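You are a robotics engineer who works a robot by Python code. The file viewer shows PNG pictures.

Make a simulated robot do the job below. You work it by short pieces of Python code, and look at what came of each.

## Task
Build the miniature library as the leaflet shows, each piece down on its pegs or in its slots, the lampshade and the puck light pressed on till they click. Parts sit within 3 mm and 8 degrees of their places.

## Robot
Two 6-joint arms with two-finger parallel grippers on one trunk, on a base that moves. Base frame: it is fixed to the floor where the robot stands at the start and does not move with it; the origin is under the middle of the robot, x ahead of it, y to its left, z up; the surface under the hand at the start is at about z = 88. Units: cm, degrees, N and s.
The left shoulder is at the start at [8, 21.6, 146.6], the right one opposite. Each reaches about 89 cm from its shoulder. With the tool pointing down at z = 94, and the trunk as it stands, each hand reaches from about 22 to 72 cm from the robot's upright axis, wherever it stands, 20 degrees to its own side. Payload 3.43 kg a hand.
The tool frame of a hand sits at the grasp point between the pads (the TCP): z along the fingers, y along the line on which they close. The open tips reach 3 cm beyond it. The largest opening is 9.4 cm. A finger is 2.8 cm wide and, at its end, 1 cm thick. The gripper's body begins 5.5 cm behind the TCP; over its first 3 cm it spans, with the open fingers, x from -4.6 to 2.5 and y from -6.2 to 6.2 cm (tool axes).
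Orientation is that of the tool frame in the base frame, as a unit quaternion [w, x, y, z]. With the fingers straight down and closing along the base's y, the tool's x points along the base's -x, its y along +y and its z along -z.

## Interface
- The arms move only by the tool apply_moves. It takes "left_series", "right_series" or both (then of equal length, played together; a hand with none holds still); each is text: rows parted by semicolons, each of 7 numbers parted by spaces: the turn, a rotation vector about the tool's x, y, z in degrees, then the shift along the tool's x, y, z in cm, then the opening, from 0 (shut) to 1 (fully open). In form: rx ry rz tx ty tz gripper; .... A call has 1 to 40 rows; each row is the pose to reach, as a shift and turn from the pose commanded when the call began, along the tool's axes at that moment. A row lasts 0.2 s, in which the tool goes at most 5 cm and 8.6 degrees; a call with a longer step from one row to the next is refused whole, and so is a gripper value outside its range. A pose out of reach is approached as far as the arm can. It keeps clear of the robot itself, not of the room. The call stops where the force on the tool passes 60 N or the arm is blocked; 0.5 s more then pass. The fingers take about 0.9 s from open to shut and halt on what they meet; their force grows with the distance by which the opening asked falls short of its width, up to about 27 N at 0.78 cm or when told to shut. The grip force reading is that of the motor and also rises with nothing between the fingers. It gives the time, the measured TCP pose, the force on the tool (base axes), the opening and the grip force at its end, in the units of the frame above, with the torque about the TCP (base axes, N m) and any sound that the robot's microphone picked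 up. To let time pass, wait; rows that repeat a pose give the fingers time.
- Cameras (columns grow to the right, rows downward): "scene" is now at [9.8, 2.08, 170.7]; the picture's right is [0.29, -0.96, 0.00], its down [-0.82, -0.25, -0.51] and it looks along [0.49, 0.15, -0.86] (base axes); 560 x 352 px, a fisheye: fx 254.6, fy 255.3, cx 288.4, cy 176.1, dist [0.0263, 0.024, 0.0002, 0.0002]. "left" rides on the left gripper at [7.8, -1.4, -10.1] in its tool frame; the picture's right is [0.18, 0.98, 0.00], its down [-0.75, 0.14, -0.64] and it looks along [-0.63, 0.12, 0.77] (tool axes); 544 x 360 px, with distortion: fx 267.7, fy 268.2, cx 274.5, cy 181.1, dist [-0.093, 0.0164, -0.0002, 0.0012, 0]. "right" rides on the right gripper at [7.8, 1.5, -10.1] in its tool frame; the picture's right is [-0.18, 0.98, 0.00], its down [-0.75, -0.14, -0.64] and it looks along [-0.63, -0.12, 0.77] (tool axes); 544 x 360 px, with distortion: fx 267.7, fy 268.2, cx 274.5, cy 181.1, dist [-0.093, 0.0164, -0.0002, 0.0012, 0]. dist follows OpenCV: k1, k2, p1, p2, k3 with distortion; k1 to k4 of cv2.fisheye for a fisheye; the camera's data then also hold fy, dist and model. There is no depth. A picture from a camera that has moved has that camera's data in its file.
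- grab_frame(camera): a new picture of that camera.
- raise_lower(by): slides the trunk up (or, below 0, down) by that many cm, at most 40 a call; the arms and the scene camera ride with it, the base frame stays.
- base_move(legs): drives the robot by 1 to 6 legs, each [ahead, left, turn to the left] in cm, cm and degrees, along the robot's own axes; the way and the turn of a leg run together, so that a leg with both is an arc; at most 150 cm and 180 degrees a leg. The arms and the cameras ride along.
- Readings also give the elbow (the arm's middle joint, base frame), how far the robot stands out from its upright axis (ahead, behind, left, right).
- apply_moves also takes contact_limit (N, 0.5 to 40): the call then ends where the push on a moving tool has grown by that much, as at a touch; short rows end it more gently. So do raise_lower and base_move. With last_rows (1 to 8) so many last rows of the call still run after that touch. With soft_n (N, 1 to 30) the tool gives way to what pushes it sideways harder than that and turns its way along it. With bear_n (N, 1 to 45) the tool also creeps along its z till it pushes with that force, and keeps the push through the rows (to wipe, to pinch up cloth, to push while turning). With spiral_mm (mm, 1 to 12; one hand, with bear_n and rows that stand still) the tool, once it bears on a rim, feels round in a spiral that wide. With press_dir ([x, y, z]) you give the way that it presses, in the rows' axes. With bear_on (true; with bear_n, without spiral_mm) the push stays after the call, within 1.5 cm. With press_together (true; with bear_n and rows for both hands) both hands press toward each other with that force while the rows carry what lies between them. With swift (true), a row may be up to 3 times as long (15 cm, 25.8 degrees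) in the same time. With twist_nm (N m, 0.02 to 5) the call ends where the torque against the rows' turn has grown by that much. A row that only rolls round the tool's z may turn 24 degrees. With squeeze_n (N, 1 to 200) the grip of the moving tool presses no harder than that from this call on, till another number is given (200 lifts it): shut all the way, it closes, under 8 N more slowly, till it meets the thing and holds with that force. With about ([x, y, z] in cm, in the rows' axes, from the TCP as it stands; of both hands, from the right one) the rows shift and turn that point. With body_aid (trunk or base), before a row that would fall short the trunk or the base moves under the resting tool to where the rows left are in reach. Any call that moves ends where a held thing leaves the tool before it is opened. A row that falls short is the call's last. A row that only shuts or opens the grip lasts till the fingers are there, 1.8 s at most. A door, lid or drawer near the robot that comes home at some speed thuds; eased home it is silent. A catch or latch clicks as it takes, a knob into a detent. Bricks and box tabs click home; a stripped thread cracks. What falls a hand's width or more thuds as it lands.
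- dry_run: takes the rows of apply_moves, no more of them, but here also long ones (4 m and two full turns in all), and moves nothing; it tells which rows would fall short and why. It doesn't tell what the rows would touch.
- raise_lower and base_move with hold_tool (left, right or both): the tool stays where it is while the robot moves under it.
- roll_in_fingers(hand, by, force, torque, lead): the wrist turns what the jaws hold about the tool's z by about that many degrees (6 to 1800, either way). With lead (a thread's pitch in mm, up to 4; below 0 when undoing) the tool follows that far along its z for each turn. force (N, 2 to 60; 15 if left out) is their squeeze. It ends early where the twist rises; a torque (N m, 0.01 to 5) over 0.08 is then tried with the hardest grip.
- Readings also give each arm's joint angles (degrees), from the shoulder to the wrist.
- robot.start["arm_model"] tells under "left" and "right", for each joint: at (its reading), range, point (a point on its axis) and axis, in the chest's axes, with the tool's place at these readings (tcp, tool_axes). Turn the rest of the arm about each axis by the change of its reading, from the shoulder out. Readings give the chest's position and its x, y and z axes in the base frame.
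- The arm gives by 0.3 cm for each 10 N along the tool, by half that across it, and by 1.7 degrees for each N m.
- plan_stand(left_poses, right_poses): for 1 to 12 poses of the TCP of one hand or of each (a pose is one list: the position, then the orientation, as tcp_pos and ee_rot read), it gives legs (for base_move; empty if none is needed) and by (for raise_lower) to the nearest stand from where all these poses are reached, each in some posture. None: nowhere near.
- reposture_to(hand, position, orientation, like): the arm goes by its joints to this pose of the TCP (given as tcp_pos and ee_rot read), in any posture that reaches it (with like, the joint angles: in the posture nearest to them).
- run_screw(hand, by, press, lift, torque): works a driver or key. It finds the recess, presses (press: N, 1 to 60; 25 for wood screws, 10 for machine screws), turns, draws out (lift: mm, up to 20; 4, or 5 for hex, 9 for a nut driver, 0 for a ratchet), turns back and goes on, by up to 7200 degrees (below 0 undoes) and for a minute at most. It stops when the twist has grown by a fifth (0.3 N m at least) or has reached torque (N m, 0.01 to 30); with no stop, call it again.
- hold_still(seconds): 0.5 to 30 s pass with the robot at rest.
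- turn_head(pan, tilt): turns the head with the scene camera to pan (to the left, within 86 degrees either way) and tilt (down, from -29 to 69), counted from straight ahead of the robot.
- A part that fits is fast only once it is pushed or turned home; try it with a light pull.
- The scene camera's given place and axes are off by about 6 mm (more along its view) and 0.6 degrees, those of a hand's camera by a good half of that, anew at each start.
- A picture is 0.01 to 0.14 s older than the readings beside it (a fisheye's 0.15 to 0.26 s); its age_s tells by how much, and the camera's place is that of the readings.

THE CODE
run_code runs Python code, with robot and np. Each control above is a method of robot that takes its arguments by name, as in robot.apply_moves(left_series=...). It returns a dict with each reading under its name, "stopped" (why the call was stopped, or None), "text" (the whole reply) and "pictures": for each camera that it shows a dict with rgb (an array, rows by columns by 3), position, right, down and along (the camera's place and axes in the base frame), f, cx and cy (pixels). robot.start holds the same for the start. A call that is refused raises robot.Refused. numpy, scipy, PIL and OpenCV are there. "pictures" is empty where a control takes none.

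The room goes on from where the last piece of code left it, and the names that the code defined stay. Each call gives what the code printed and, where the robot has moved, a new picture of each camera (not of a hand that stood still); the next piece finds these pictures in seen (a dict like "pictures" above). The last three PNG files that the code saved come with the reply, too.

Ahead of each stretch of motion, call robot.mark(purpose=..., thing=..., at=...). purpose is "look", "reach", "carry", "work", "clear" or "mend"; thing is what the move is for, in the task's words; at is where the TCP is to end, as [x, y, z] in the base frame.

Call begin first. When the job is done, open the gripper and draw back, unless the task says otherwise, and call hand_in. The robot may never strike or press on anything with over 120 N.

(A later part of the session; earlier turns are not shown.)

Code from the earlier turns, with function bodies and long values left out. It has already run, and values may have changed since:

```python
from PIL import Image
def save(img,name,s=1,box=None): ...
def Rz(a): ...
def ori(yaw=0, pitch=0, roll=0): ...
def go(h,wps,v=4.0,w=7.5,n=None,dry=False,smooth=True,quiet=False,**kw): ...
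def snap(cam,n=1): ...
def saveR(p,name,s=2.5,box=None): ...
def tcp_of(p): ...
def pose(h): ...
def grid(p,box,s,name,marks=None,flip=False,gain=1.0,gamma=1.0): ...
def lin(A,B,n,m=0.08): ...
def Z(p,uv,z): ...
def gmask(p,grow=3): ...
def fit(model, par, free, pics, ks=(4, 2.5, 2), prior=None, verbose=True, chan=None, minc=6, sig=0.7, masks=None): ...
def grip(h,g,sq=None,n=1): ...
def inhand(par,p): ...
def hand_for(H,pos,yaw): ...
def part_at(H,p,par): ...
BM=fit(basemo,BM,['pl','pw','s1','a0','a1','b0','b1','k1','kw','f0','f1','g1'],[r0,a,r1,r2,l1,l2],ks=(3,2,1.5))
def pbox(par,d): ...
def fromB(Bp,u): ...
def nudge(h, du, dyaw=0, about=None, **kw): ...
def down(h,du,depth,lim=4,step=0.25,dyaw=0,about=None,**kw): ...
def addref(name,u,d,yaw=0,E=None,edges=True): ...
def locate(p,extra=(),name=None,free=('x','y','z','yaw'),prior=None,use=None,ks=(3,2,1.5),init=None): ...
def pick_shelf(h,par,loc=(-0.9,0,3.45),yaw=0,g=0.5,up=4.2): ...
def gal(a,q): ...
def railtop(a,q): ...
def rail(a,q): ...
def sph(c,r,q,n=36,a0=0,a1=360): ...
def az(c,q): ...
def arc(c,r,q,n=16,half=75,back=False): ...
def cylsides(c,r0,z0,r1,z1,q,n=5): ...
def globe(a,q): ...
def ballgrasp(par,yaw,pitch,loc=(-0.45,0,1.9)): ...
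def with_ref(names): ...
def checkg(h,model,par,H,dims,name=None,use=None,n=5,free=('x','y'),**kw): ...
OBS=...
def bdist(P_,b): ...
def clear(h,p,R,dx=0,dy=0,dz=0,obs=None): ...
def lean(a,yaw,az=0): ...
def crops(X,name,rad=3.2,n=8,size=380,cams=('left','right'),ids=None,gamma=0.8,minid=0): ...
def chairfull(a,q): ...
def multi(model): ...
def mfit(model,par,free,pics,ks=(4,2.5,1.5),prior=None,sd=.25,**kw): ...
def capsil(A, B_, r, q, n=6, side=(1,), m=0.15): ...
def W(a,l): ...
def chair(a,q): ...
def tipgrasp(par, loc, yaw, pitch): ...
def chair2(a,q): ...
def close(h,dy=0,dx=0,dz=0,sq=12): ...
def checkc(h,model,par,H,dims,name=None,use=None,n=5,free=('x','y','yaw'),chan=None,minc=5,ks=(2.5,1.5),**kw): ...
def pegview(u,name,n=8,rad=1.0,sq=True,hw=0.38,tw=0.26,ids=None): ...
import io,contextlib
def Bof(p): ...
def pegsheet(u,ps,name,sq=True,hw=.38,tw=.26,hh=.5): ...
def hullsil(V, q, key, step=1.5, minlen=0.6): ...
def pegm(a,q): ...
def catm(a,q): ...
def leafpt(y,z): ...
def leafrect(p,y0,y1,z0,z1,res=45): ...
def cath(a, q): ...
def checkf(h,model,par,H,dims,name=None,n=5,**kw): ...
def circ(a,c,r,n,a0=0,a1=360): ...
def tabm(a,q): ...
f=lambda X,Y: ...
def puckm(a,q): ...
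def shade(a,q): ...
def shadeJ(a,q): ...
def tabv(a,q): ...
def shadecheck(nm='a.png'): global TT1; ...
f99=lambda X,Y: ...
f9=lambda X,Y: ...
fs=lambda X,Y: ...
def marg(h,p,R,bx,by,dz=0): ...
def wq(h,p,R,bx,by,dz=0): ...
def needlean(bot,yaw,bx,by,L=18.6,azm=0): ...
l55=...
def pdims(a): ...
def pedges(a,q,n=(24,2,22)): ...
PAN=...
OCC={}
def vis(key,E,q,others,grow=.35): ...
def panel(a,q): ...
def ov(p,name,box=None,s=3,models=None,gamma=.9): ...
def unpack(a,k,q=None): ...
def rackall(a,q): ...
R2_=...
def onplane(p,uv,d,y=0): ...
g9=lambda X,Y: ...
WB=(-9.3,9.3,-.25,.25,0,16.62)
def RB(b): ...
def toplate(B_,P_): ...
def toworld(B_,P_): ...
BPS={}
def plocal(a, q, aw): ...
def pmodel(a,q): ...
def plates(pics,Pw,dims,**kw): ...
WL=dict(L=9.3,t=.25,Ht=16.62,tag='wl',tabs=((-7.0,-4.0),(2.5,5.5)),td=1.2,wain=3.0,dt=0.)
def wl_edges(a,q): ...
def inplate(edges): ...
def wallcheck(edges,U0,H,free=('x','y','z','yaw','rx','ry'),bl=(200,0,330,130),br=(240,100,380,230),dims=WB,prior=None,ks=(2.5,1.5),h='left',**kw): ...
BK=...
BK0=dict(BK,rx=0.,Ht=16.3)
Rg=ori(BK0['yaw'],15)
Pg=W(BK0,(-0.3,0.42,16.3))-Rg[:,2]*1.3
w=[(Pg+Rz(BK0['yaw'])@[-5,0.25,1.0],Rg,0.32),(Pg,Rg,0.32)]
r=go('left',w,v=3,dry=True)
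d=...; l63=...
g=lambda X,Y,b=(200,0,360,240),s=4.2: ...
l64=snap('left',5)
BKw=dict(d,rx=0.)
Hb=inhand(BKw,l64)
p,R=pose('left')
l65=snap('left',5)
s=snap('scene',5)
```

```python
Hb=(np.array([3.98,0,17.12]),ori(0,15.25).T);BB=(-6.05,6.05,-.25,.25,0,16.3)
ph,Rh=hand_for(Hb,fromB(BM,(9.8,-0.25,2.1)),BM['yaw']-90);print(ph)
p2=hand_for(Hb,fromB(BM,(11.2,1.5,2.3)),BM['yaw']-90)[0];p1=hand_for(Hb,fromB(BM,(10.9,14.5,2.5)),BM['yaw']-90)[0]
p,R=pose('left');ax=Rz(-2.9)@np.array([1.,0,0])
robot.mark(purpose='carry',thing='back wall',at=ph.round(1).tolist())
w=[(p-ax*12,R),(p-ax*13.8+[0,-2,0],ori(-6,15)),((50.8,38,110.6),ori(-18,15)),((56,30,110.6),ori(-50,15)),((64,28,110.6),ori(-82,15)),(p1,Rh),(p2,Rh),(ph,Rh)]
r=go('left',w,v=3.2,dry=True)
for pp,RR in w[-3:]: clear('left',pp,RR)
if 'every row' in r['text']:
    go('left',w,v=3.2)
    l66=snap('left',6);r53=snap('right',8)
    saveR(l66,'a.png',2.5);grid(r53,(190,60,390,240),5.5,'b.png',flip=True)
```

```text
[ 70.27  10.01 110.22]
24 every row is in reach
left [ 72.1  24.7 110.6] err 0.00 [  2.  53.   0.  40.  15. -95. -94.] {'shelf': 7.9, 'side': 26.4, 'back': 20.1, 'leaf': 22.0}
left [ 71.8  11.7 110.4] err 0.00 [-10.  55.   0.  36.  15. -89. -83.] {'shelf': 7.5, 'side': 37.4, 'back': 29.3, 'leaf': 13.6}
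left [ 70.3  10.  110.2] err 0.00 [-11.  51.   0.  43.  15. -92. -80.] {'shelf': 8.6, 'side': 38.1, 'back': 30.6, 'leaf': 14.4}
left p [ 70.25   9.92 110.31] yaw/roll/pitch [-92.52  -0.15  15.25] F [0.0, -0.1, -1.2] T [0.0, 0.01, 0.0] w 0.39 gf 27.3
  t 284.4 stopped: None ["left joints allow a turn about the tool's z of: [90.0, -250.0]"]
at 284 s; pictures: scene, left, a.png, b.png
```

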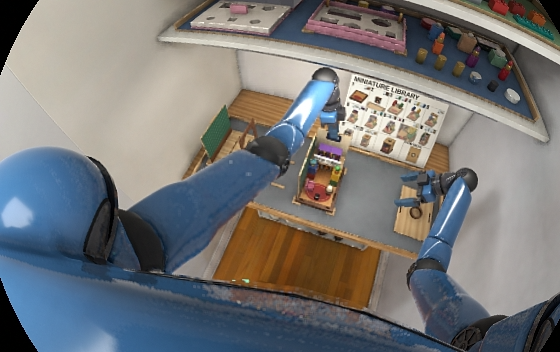

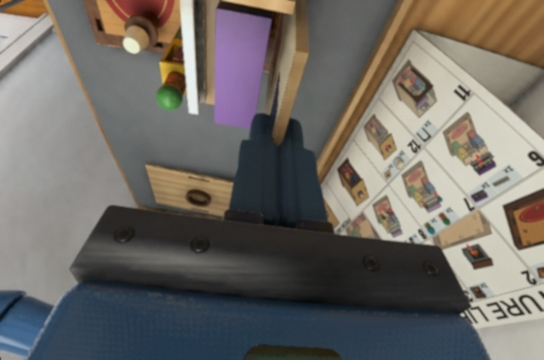

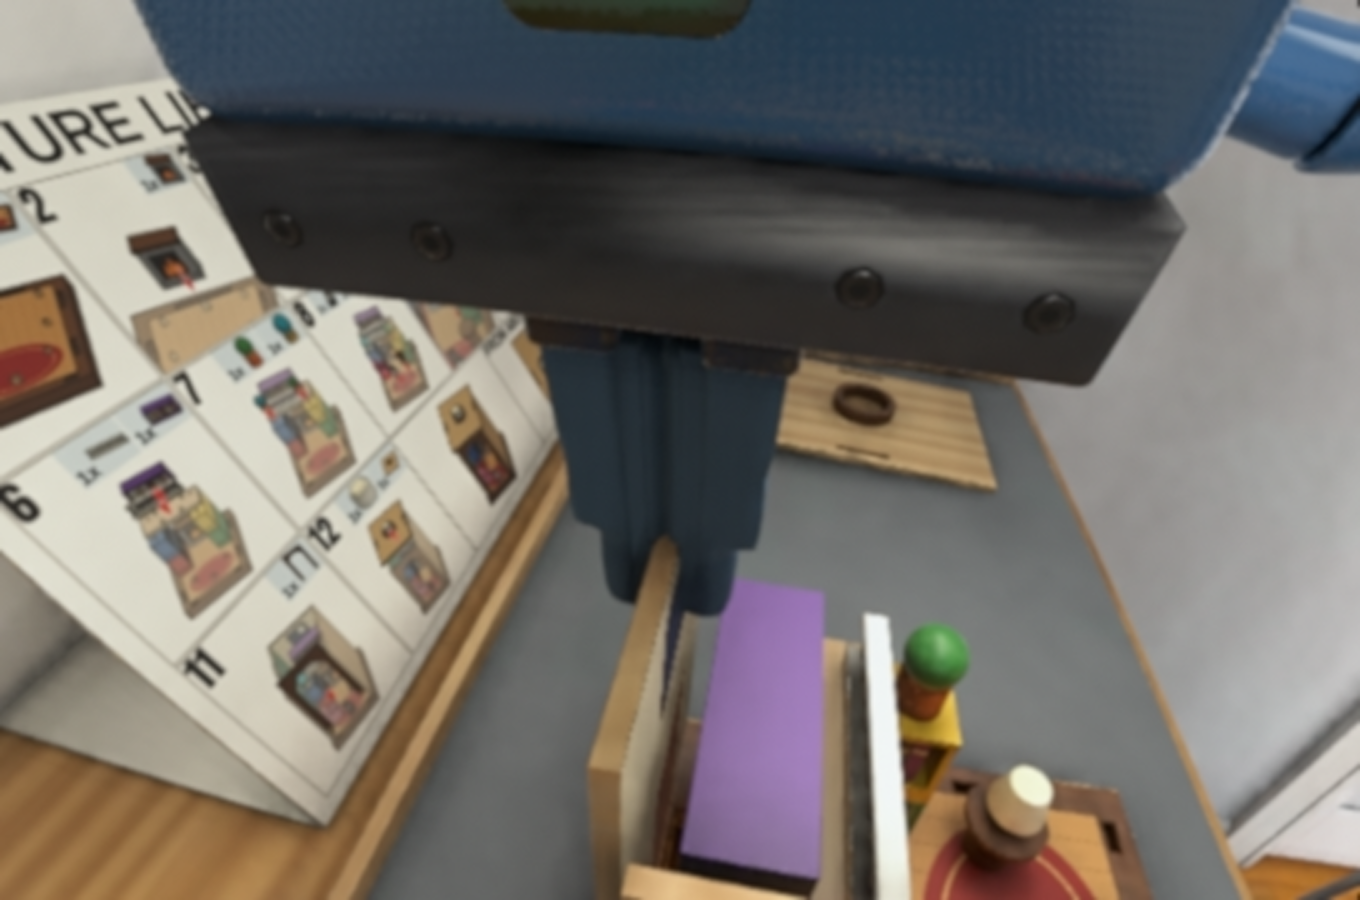

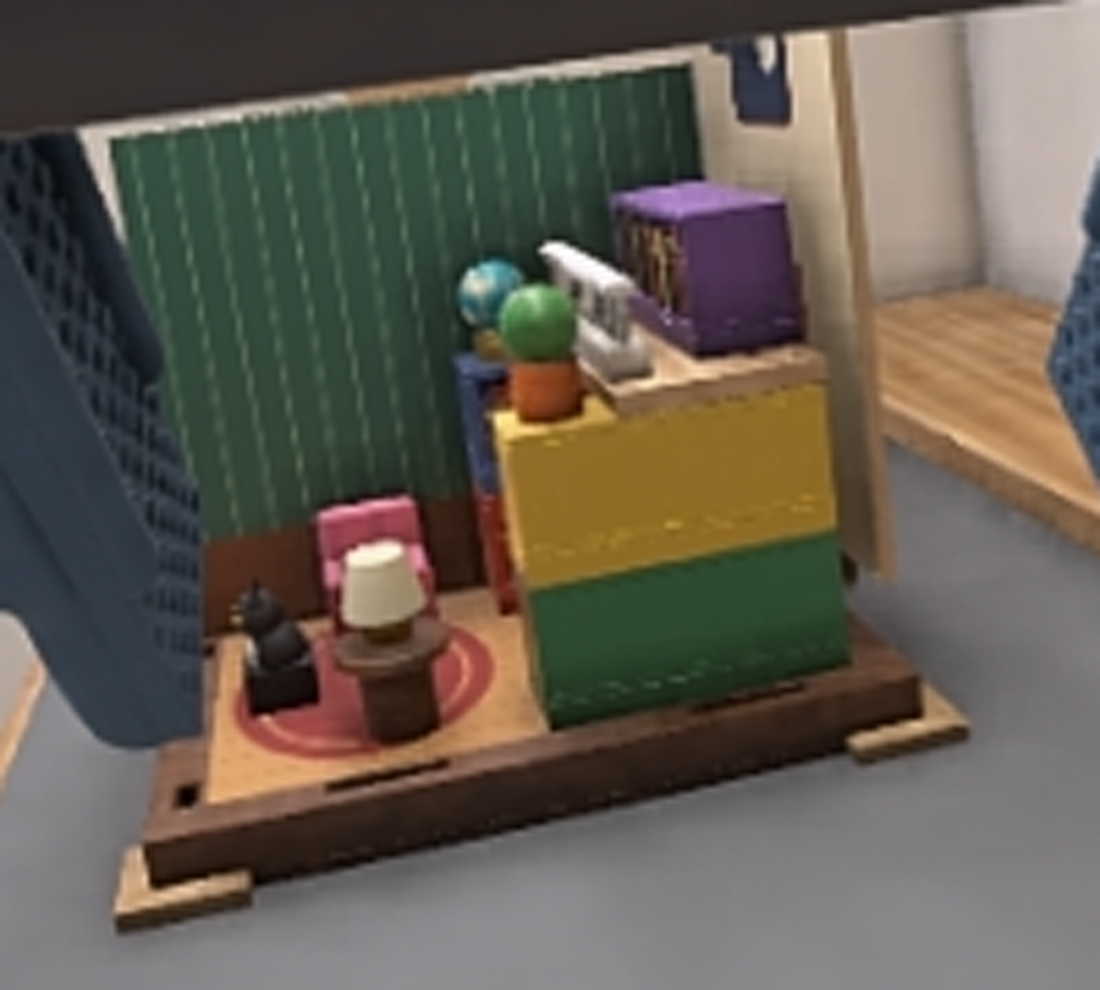

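```python
def bk_edges(a,q):
    L,t,H=a['L'],a['t'],a['Ht']
    if q['cam']=='left':
        E=[lin((-L+.3,s*t,H),(-2.3,s*t,H),12,0) for s in(-1,1)]+[lin((-L,-t*.5,H),(-L,t*.5,H),5,0),lin((-L,t,H-.4),(-L,t,H-4),10,0),lin((-L,-t,H-.4),(-L,-t,H-2.5),6,0)]
        if a.get('far',1): E+=[lin((L,-t,.5),(L,-t,6),10,0)]
    else:
        z1=15.5-a['z0']
        E=[lin((L,t,.3),(L,t,z1),50,0),lin((L,-t,3),(L,-t,z1),30,0)]
        if a['z0']>.6: E+=[lin((L,-t*.6,0),(L,t*.6,0),4,0),lin((L-.3,-t,0),(L-2.5,-t,0),5,0)]
    return np.vstack(E)
BKL=dict(L=6.05,t=.25,Ht=16.3,tag='bkl',td=1.3)
def wc2(pl,pr,edges,U0,H,dims,bl,br,free=('x','y','z','yaw','rx','ry'),prior=None,ks=(3,2,1.5),h='left',upd_=None,**kw):
    ph_=pl if h=='left' else pr
    Pw=part_at(H,ph_,U0);plates([pl,pr],Pw,dims,**kw);U=toplate(BPS[ph_['id']],Pw)
    print('by hand',{k:round(float(U[k]),2) for k in('x','y','z','yaw','rx','ry')});U['z0']=U['z'];U.update(upd_ or {})
    U=fit(inplate(edges),U,list(free),[pl,pr],ks=ks,masks=[gmask(pl,0),gmask(pr,1)],prior=prior or {'x':.3,'y':.3,'z':.2,'yaw':.3,'ry':.4,'rx':.6,'L':.1,'Ht':.2},minc=4)
    ims=[ov(p,None,b,min(780/(b[2]-b[0]),900/(b[3]-b[1])),[(inplate(edges),U)]) for p,b in((pl,bl),(pr,br))];Hh=max(i.shape[0] for i in ims)
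    Image.fromarray(np.hstack([np.pad(i,((0,Hh-i.shape[0]),(0,4),(0,0))) for i in ims])).save('a.png');return U
U=wc2(l66,r53,bk_edges,BKL,Hb,BB,(200,0,330,150),(200,105,290,240),free=('x','y','z','yaw','rx','ry','Ht'))
for p,nm in((l66,'b.png'),(r53,'c.png')):
    with contextlib.redirect_stdout(io.StringIO()): locate(p,[pbox(toworld(BPS[p['id']],U),BB)],name=nm,init=BPS[p['id']],ks=(1.2,),free=('x','y'))
```

```text
x=60.35(0.01) y=9.82(0.02) z=90.41(0.03) yaw=-3.01(0.07) | rms [(115, 0.3)]
   6dof [60.38  9.85 90.45 -2.94  0.08 -0.11]
x=60.25(0.01) y=9.97(0.04) z=90.66(0.02) yaw=-2.43(0.11) | rms [(526, 0.47)]
   6dof [60.3  10.05 90.64 -2.81  0.26 -0.5 ]
by hand {'x': 9.82, 'y': -0.08, 'z': 2.27, 'yaw': -89.58, 'rx': -0.26, 'ry': -0.07}
x=9.82(0.02) y=-0.12(0.06) z=2.30(0.04) yaw=-89.87(0.14) rx=-0.30(0.10) ry=0.18(0.24) Ht=16.22(0.11) | rms [(47, 0.23), (84, 0.17)]
at 284 s; pictures: a.png, b.png, c.png
```

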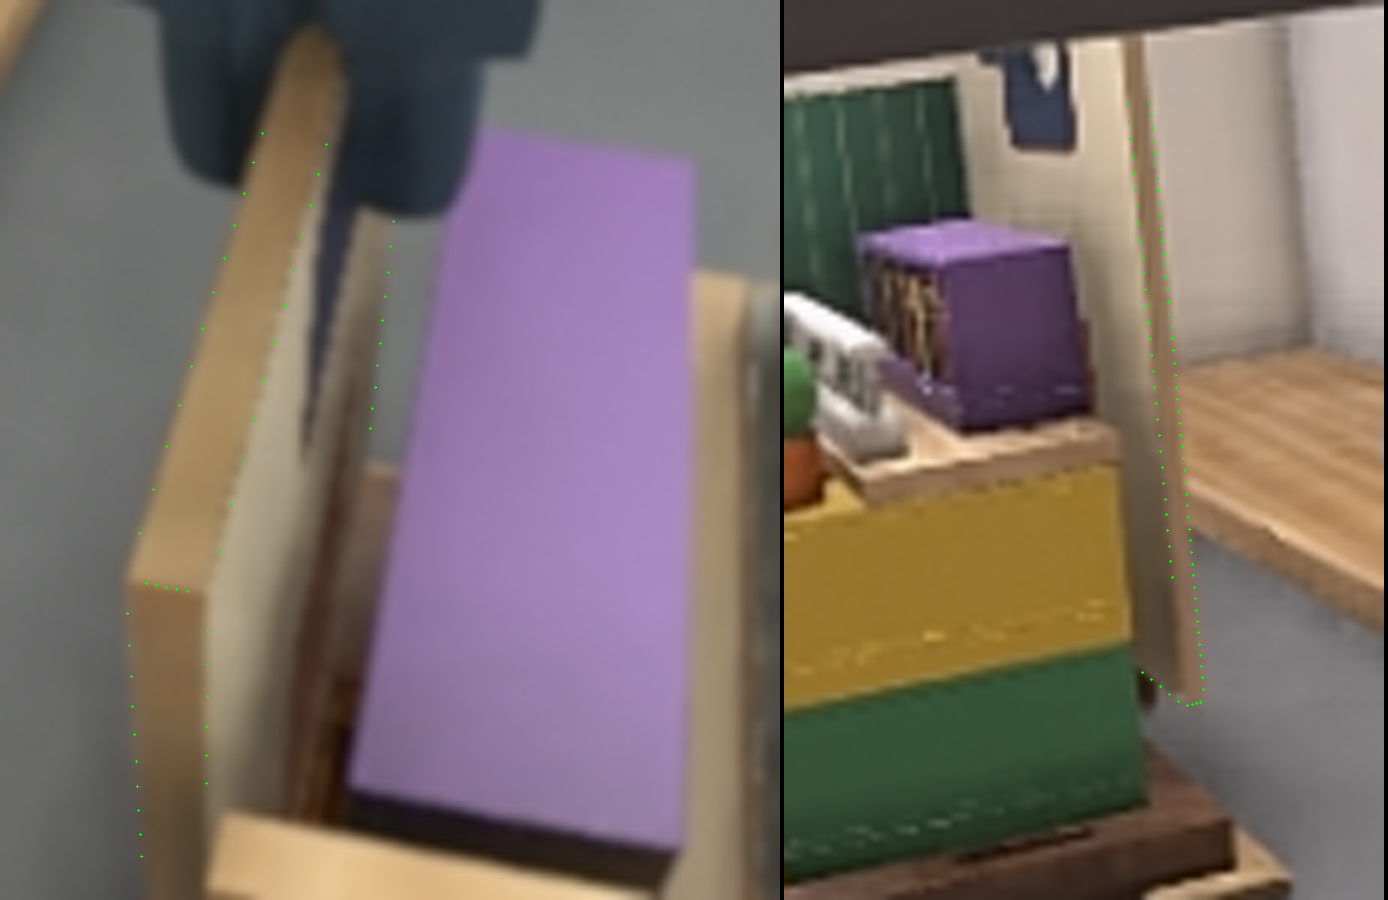

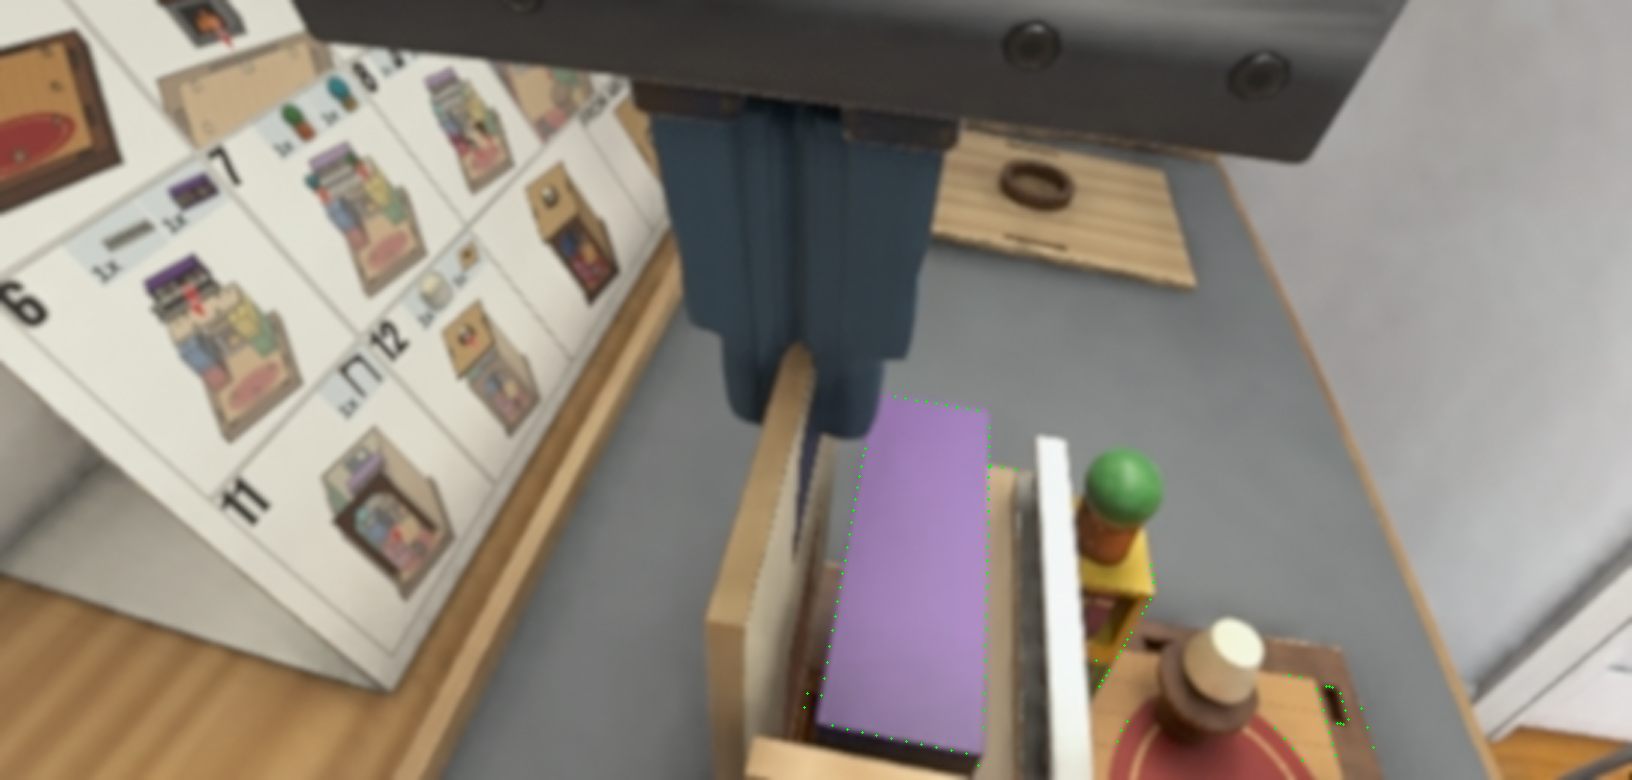

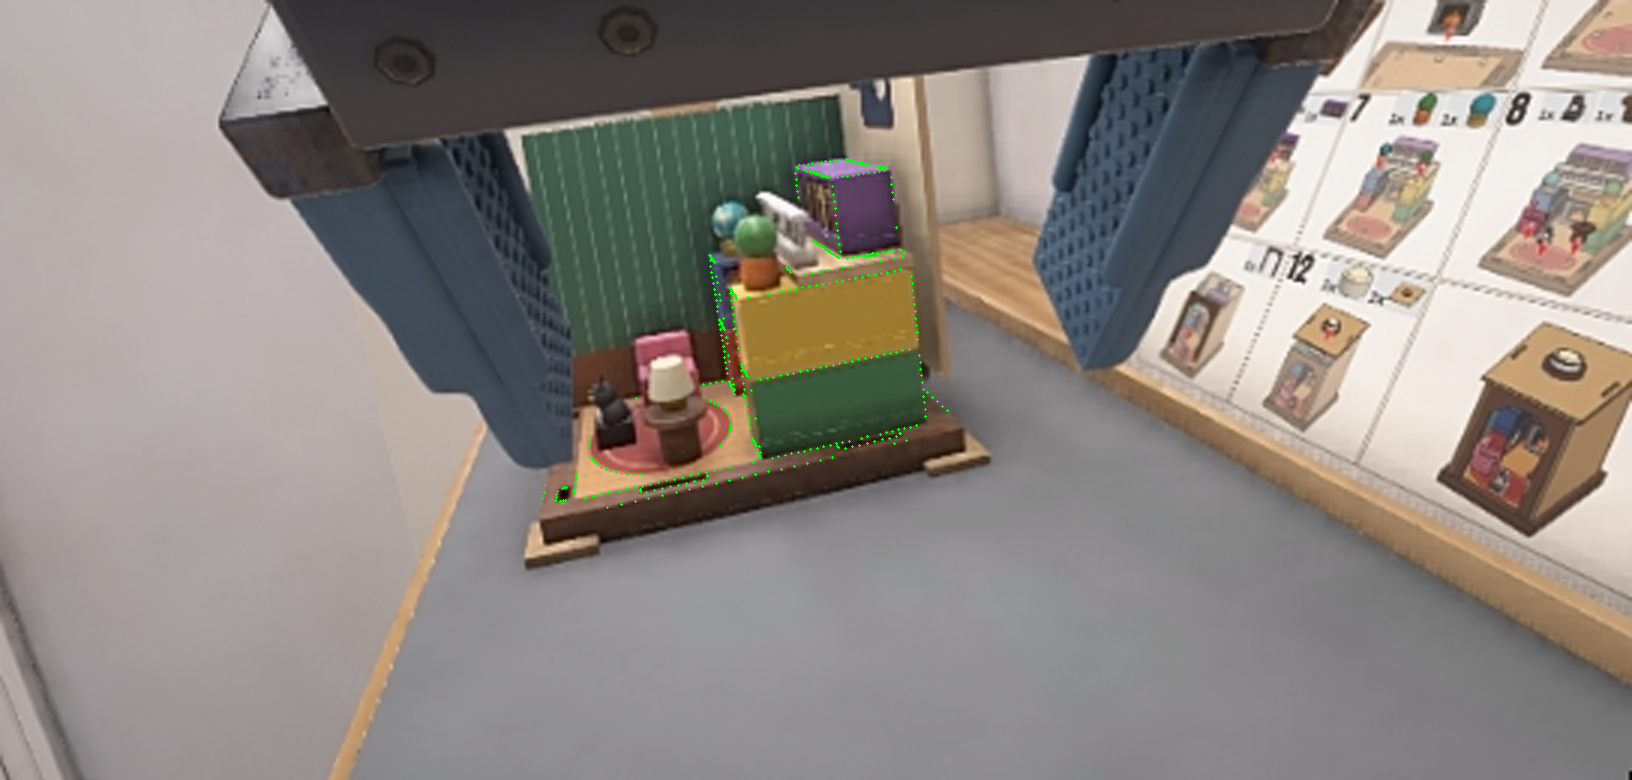

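```python
B_=BPS[l66['id']]
for X,Y in[(750,742),(900,762)]:
    Xw=Z(l66,(544-X/3-.5,260-Y/3-.5),B_['z']+16.62);print((Xw-[B_['x'],B_['y'],B_['z']])@RB(B_))
Pw=toworld(B_,U);Hb=inhand(Pw,l66);BKL['Ht']=U['Ht']
robot.mark(purpose='carry',thing='back wall',at=hand_for(Hb,fromB(BM,(9.1,0,0)),BM['yaw']-90)[0].round(1).tolist())
nudge('left',[-0.68,0.02,-0.55],0,v=0.6)
l67=snap('left',6);r54=snap('right',8)
U=wc2(l67,r54,bk_edges,dict(BKL,far=0),Hb,BB,(200,0,330,150),(200,105,290,240))
```

```text
[ 9.45  6.36 16.59]
[ 7.52  6.21 16.6 ]
left p [ 69.6    9.75 109.77] yaw/roll/pitch [-92.54  -0.06  15.21] F [0.0, -0.4, -0.8] T [0.02, -0.01, -0.03] w 0.39 gf 27.2
  t 285.1 stopped: None ["left joints allow a turn about the tool's z of: [90.0, -250.0]"]
x=60.37(0.01) y=9.90(0.02) z=90.59(0.04) yaw=-1.93(0.08) | rms [(88, 0.56)]
   6dof [60.41  9.81 90.57 -2.5  -0.69 -0.27]
x=60.26(0.01) y=9.99(0.04) z=90.65(0.02) yaw=-2.41(0.11) | rms [(491, 0.46)]
   6dof [60.31 10.03 90.64 -2.82  0.24 -0.46]
by hand {'x': 9.17, 'y': -0.36, 'z': 1.61, 'yaw': -90.33, 'rx': -0.37, 'ry': 0.98}
x=9.24(0.04) y=-0.34(0.11) z=1.73(0.03) yaw=-90.75(0.13) rx=0.04(0.16) ry=0.86(0.36) | rms [(32, 0.32), (86, 0.18)]
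at 285 s; pictures: scene, left, a.png
```

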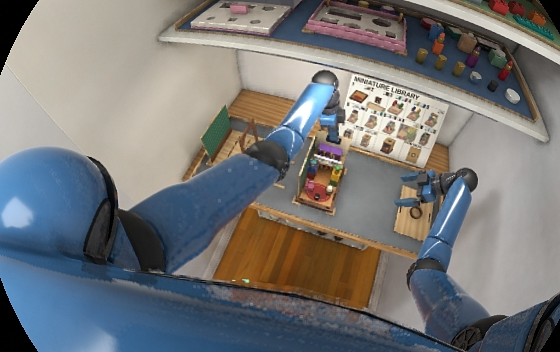

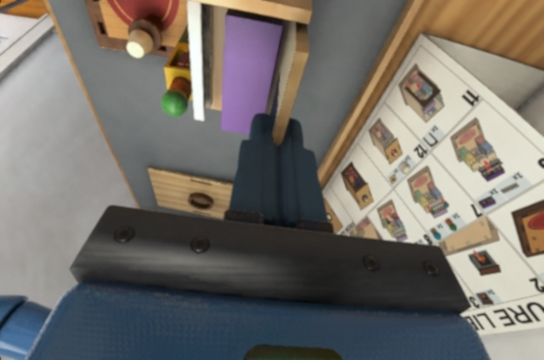

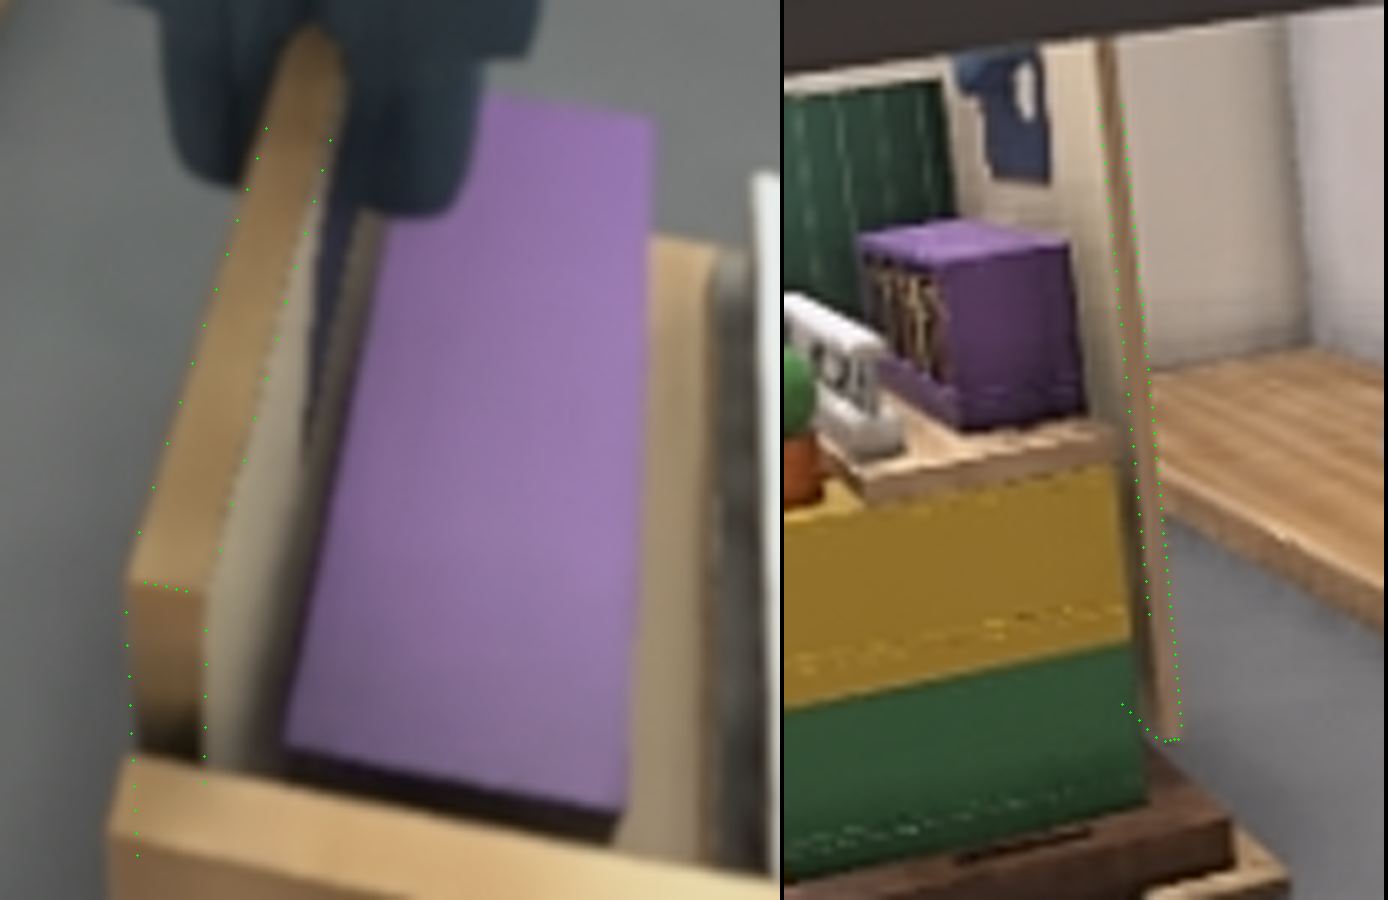

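```python
def plates(pics,Pw,dims,init=None,use=None,**kw):
    for p in pics:
        b0=(init or {}).get(p['cam'])
        if b0 is not None:
            BPS[p['id']]=locate(p,[pbox(Pw,dims)],init=b0,ks=(3,2,1.2),free=('x','y','z'),use=use if p['cam']=='left' else None);continue
        B0=locate(p,[pbox(Pw,dims)],ks=(3,2),**kw)
        with contextlib.redirect_stdout(io.StringIO()):
            BPS[p['id']]=locate(p,[pbox(Pw,dims)],init=B0,ks=(1.5,1.2),free=('x','y','z','yaw','rx','ry'),prior={'x':.3,'y':.3,'z':.15,'yaw':.5,'rx':.12,'ry':.12},**kw)
        b=BPS[p['id']];print('   6dof',np.round([b[k] for k in('x','y','z','yaw','rx','ry')],2))
INI={'left':BPS[l66['id']],'right':BPS[r53['id']]}
U=wc2(l67,r54,bk_edges,dict(BKL,far=0),Hb,BB,(200,0,330,150),(200,105,290,240),init=INI)
with contextlib.redirect_stdout(io.StringIO()): locate(l67,[pbox(toworld(BPS[l67['id']],U),BB)],name='b.png',init=BPS[l67['id']],ks=(1.2,),free=('x','y'))
B_=BPS[l67['id']];g=lambda X,Y:(330-X/6-.5,150-Y/6-.5)
for X,Y in[(133,757),(560,825),(112,825)]:
    Xw=Z(l67,g(X,Y),B_['z']+16.62);print((Xw-[B_['x'],B_['y'],B_['z']])@RB(B_))
print('wall top left corner',W(U,(-6.05,0,U['Ht'])))
```

```text
x=60.36(0.01) y=9.69(0.01) z=90.52(0.02) | rms [(108, 0.21)]
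x=60.31(0.01) y=10.04(0.03) z=90.64(0.01) | rms [(502, 0.3)]
by hand {'x': 9.22, 'y': -0.15, 'z': 1.7, 'yaw': -89.9, 'rx': -0.21, 'ry': 0.21}
x=9.25(0.04) y=-0.15(0.10) z=1.60(0.03) yaw=-90.09(0.13) rx=-0.07(0.14) ry=0.38(0.32) | rms [(33, 0.3), (86, 0.15)]
[ 9.38  6.28 16.59]
[ 6.7   6.14 16.6 ]
[ 9.39  6.7  16.59]
wall top left corner [ 9.28  5.8  17.86]
at 285 s; pictures: a.png, b.png
```

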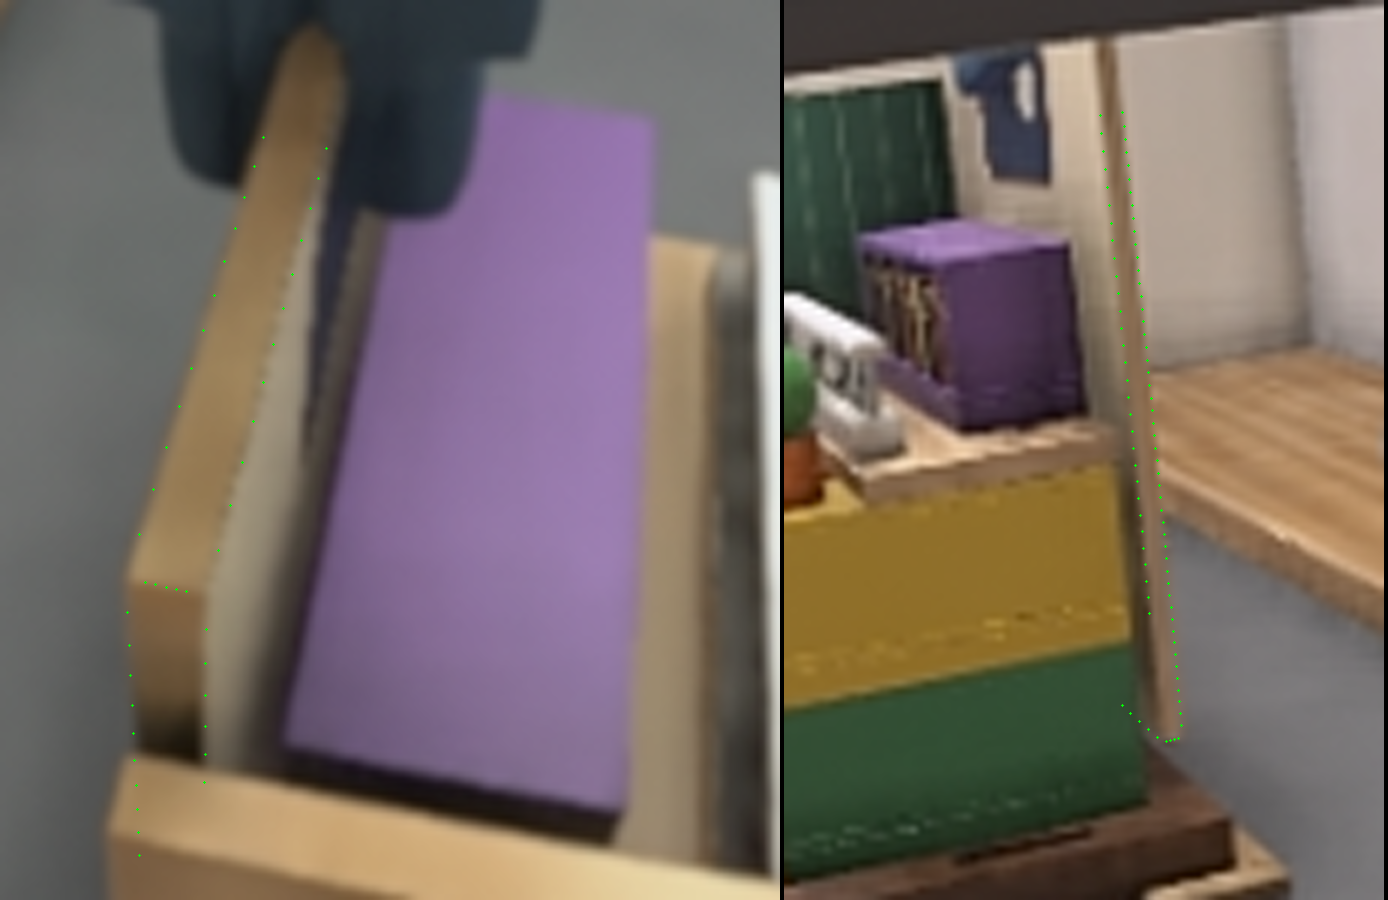

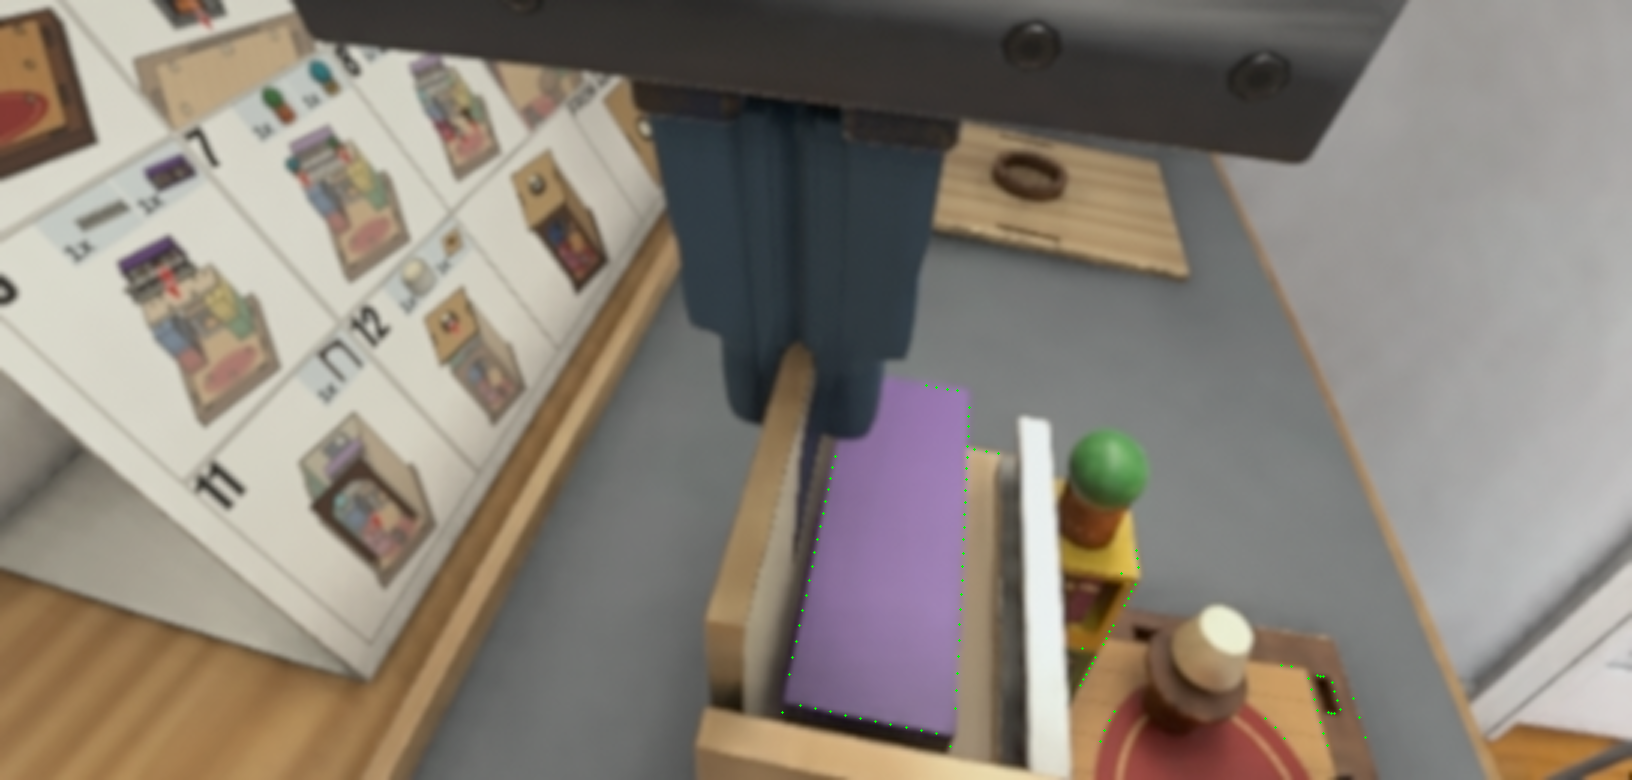

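```python
r=down('left',(-0.13,0.12),2.05,lim=5,step=0.3)
l68=snap('left',6);r55=snap('right',8)
U=wc2(l68,r55,bk_edges,dict(BKL,far=0),Hb,BB,(200,0,330,150),(200,105,290,240),init=INI)
```

```text
left p [ 69.77  10.13 108.15] yaw/roll/pitch [-92.62  -0.24  15.23] F [-1.9, 0.7, 1.0] T [0.13, 0.09, -0.01] w 0.39 gf 26.8
  t 287.4 stopped: stopped in row 8 (left hand): the force on the tool changed by as much as was asked; the commanded pose now lies on the row's line, as far along as the tool got ["left joints allow a turn about the tool's z of: [90.0, -250.0]", "stopped in row 8 (left hand): the force on the tool changed by as much as was asked; the commanded pose now lies on the row's line, as far along as the tool got"]
x=60.46(0.01) y=9.88(0.02) z=90.54(0.03) | rms [(76, 0.27)]
x=60.30(0.01) y=10.02(0.03) z=90.65(0.01) | rms [(499, 0.29)]
by hand {'x': 9.22, 'y': 0.04, 'z': 0.06, 'yaw': -89.97, 'rx': -0.39, 'ry': 0.2}
x=9.50(0.04) y=0.95(0.16) z=0.02(0.11) yaw=-89.71(0.24) rx=0.60(0.16) ry=2.96(0.45) | rms [(30, 0.22), (72, 0.17)]
at 287 s; pictures: scene, left, a.png
```

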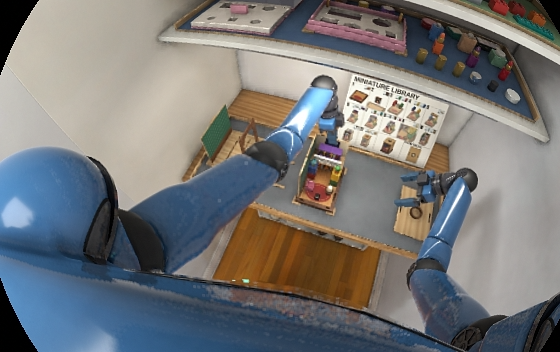

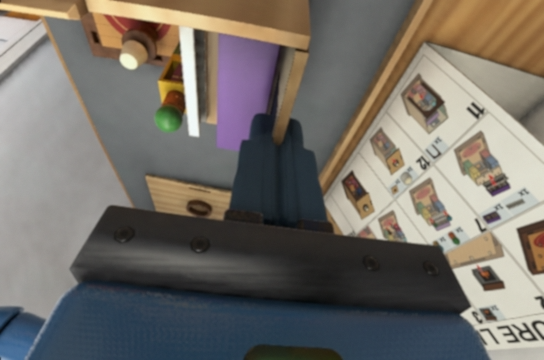

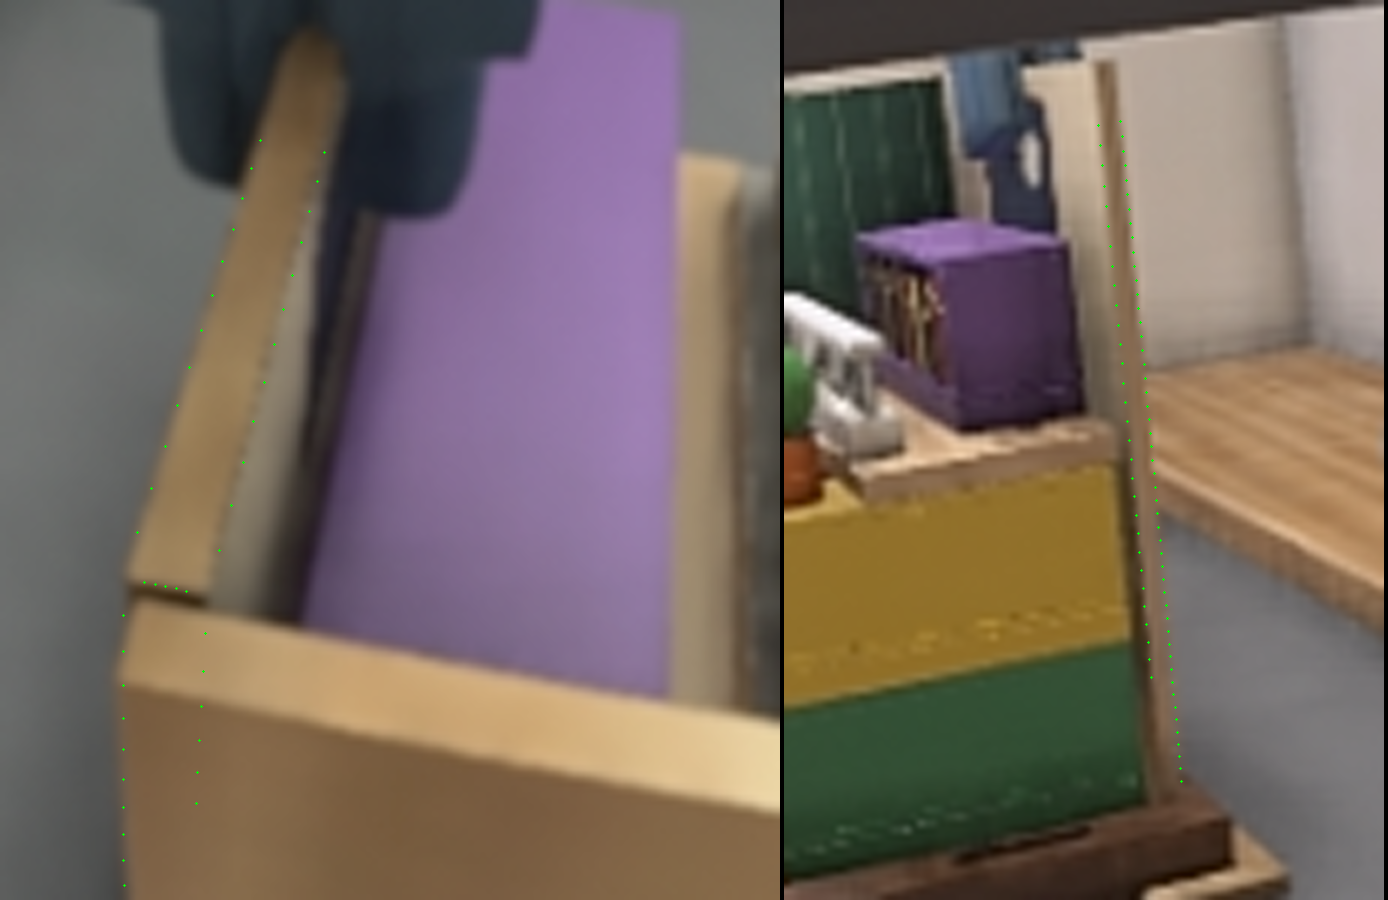

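```python
print(pose('left'),pose('right'))
```

```text
(array([ 69.77,  10.13, 108.15]), array([[ 0.04,  1.  , -0.02],
       [ 0.96, -0.05, -0.26],
       [-0.26, -0.  , -0.96]])) (array([ 57.95, -19.  , 104.76]), array([[-0.1 , -0.99,  0.09],
       [-0.76,  0.14,  0.64],
       [-0.64, -0.01, -0.76]]))
at 287 s; pictures: none, as the robot has not moved
```

```python
print(OBS);print(PAN);print(R2_);print(WL);print(WB);print(BM);print(INI)
ps=snap('scene',6);pl=snap('left',4);pr=snap('right',4)
save(ps,'a.png',2);save(pl['rgb'][::-1,::-1],'b.png',2);save(pr['rgb'][::-1,::-1],'c.png',2)
```

```text
{'shelf': (58, 110, -50, 65, 139, 143), 'side': (56, 74.8, 49, 56, 88, 107.4), 'back': (58.5, 71, 39.5, 46.5, 88, 107), 'leaf': (84, 102, -33, 10, 88, 120)}
{'s1': {'x': 65.4, 'y': 55.15, 'z': 90.1, 'yaw': -2.8, 'rx': 1.0, 'ry': 0, 'L': 9.15, 't': 0.22, 'Ht': 16.5, 'tag': 's1'}, 'bk': {'x': 64.95, 'y': 45.1, 'z': 90.1, 'yaw': -2.8, 'rx': -1.0, 'ry': 0, 'L': 5.85, 't': 0.22, 'Ht': 16.3, 'tag': 'bk'}, 'ar': {'x': 64.7, 'y': 40.15, 'z': 90.1, 'yaw': -2.8, 'rx': -1.5, 'ry': 0, 'L': 5.85, 't': 0.22, 'Ht': 16.3, 'tag': 'ar'}}
{'x': 65.03398607186946, 'y': 47.43513947966316, 'z': 90.06218670590695, 'yaw': -2.864172876626859, 'RL': 10.218994608557583, 'RW': 10.112072496965771, 't': 0.2532217488118835, 'Ls': 9.313320878618434, 'Hs': 16.604274899719368, 'bkL': 5.923456734622097, 'bkH': 16.253893620508837, 'arL': 5.9939203716982306, 'arH': 16.327715688050798, 's2x': 64.99823271210585, 's2y': 49.89544215610281, 's2rx': -0.28173510589198364, 's2ry': -0.04612669314558535, 's1x': 65.54003095180205, 's1y': 54.94501658020102, 's1rx': -0.4799312130438803, 's1ry': -0.2042280373304239, 'bkx': 64.81090406031848, 'bky': 45.1355310958374, 'bkrx': -1.8420131682931078, 'bkry': 0.08122579146094008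, 'arx': 64.5865784254346, 'ary': 40.083001252081964, 'arrx': -2.235321176897598, 'arry': 0.1931372152448008, 'dx145': 0.04438059077053233, 'dy145': -0.14973655059879615, 'dz145': 0.0, 'dx99': 0.2581062544049712, 'dy99': -0.05242915225317024, 'dz99': 0.0, 'dx9': 0.1349895316766362, 'dy9': 0.10901981093553563, 'dz9': 0.0, 'dx124': 0.07512576974587543, 'dy124': 0.03773506226203764, 'dz124': 0.0, 'dx102': 0.22997442209429148, 'dy102': -0.17889284043204257, 'dz102': 0.0, 'dx7': 0.03216145896423785, 'dy7': 0.1604234692931815, 'dz7': 0.0}
{'L': 9.35, 't': 0.25, 'Ht': 16.62, 'tag': 'wl', 'tabs': ((-7.0, -4.0), (2.5, 5.5)), 'td': 1.3, 'wain': 3.3, 'dt': 0.0}
(-9.3, 9.3, -0.25, 0.25, 0, 16.62)
{'x': np.float64(60.46314463596709), 'y': np.float64(10.057602987100955), 'z': np.float64(90.5553261627239), 'yaw': np.float64(-2.7018444851753713), 'fl': np.float64(8.646388075514826), 'fw': np.float64(5.941933743045725), 'ru': np.float64(-4.331480231641106), 'ra': np.float64(3.799544347746617), 'rb': np.float64(4.973366216154837), 'pl': 10.117777678976381, 'pw': 7.294484605713435, 's0': 6.05, 's1': 6.652278369789698, 'a0': 3.92181099051523, 'a1': 7.051685535189086, 'b0': -5.576414398138301, 'b1': -2.448577315692092, 'k1': 9.386806627418766, 'kw': 3.0722563937481735, 'f0': 4.423665945779077, 'f1': 5.760867529176201, 'g0': 8.8, 'g1': 9.495154167655478, 'rx': 0.0, 'ry': 0.0}
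{'left': {'x': 60.38164149400661, 'y': 9.851426617933509, 'z': 90.4505298207787, 'yaw': -2.9355156156172564, 'fl': np.float64(8.646388075514826), 'fw': np.float64(5.941933743045725), 'ru': np.float64(-4.331480231641106), 'ra': np.float64(3.799544347746617), 'rb': np.float64(4.973366216154837), 'pl': 10.117777678976381, 'pw': 7.294484605713435, 's0': 6.05, 's1': 6.652278369789698, 'a0': 3.92181099051523, 'a1': 7.051685535189086, 'b0': -5.576414398138301, 'b1': -2.448577315692092, 'k1': 9.386806627418766, 'kw': 3.0722563937481735, 'f0': 4.423665945779077, 'f1': 5.760867529176201, 'g0': 8.8, 'g1': 9.495154167655478, 'rx': 0.07790529996074726, 'ry': -0.11052412574053105}, 'right': {'x': 60.30184458586387, 'y': 10.047451318208992, 'z': 90.6389988377095, 'yaw': -2.8129319117615177, 'fl': np.float64(8.646388075514826), 'fw': np.float64(5.941933743045725), 'ru': np.float64(-4.331480231641106), 'ra': np.float64(3.799544347746617), 'rb': np.float64(4.973366216154837), 'pl': 10.117777678976381, 'pw': 7.294484605713435, 's0': 6.05, 's1': 6.652278369789698, 'a0': 3.92181099051523, 'a1': 7.051685535189086, 'b0': -5.576414398138301, 'b1': -2.448577315692092, 'k1': 9.386806627418766, 'kw': 3.0722563937481735, 'f0': 4.423665945779077, 'f1': 5.760867529176201, 'g0': 8.8, 'g1': 9.495154167655478, 'rx': 0.26110765230996463, 'ry': -0.4955302018171481}}
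at 287 s; pictures: a.png, b.png, c.png
```

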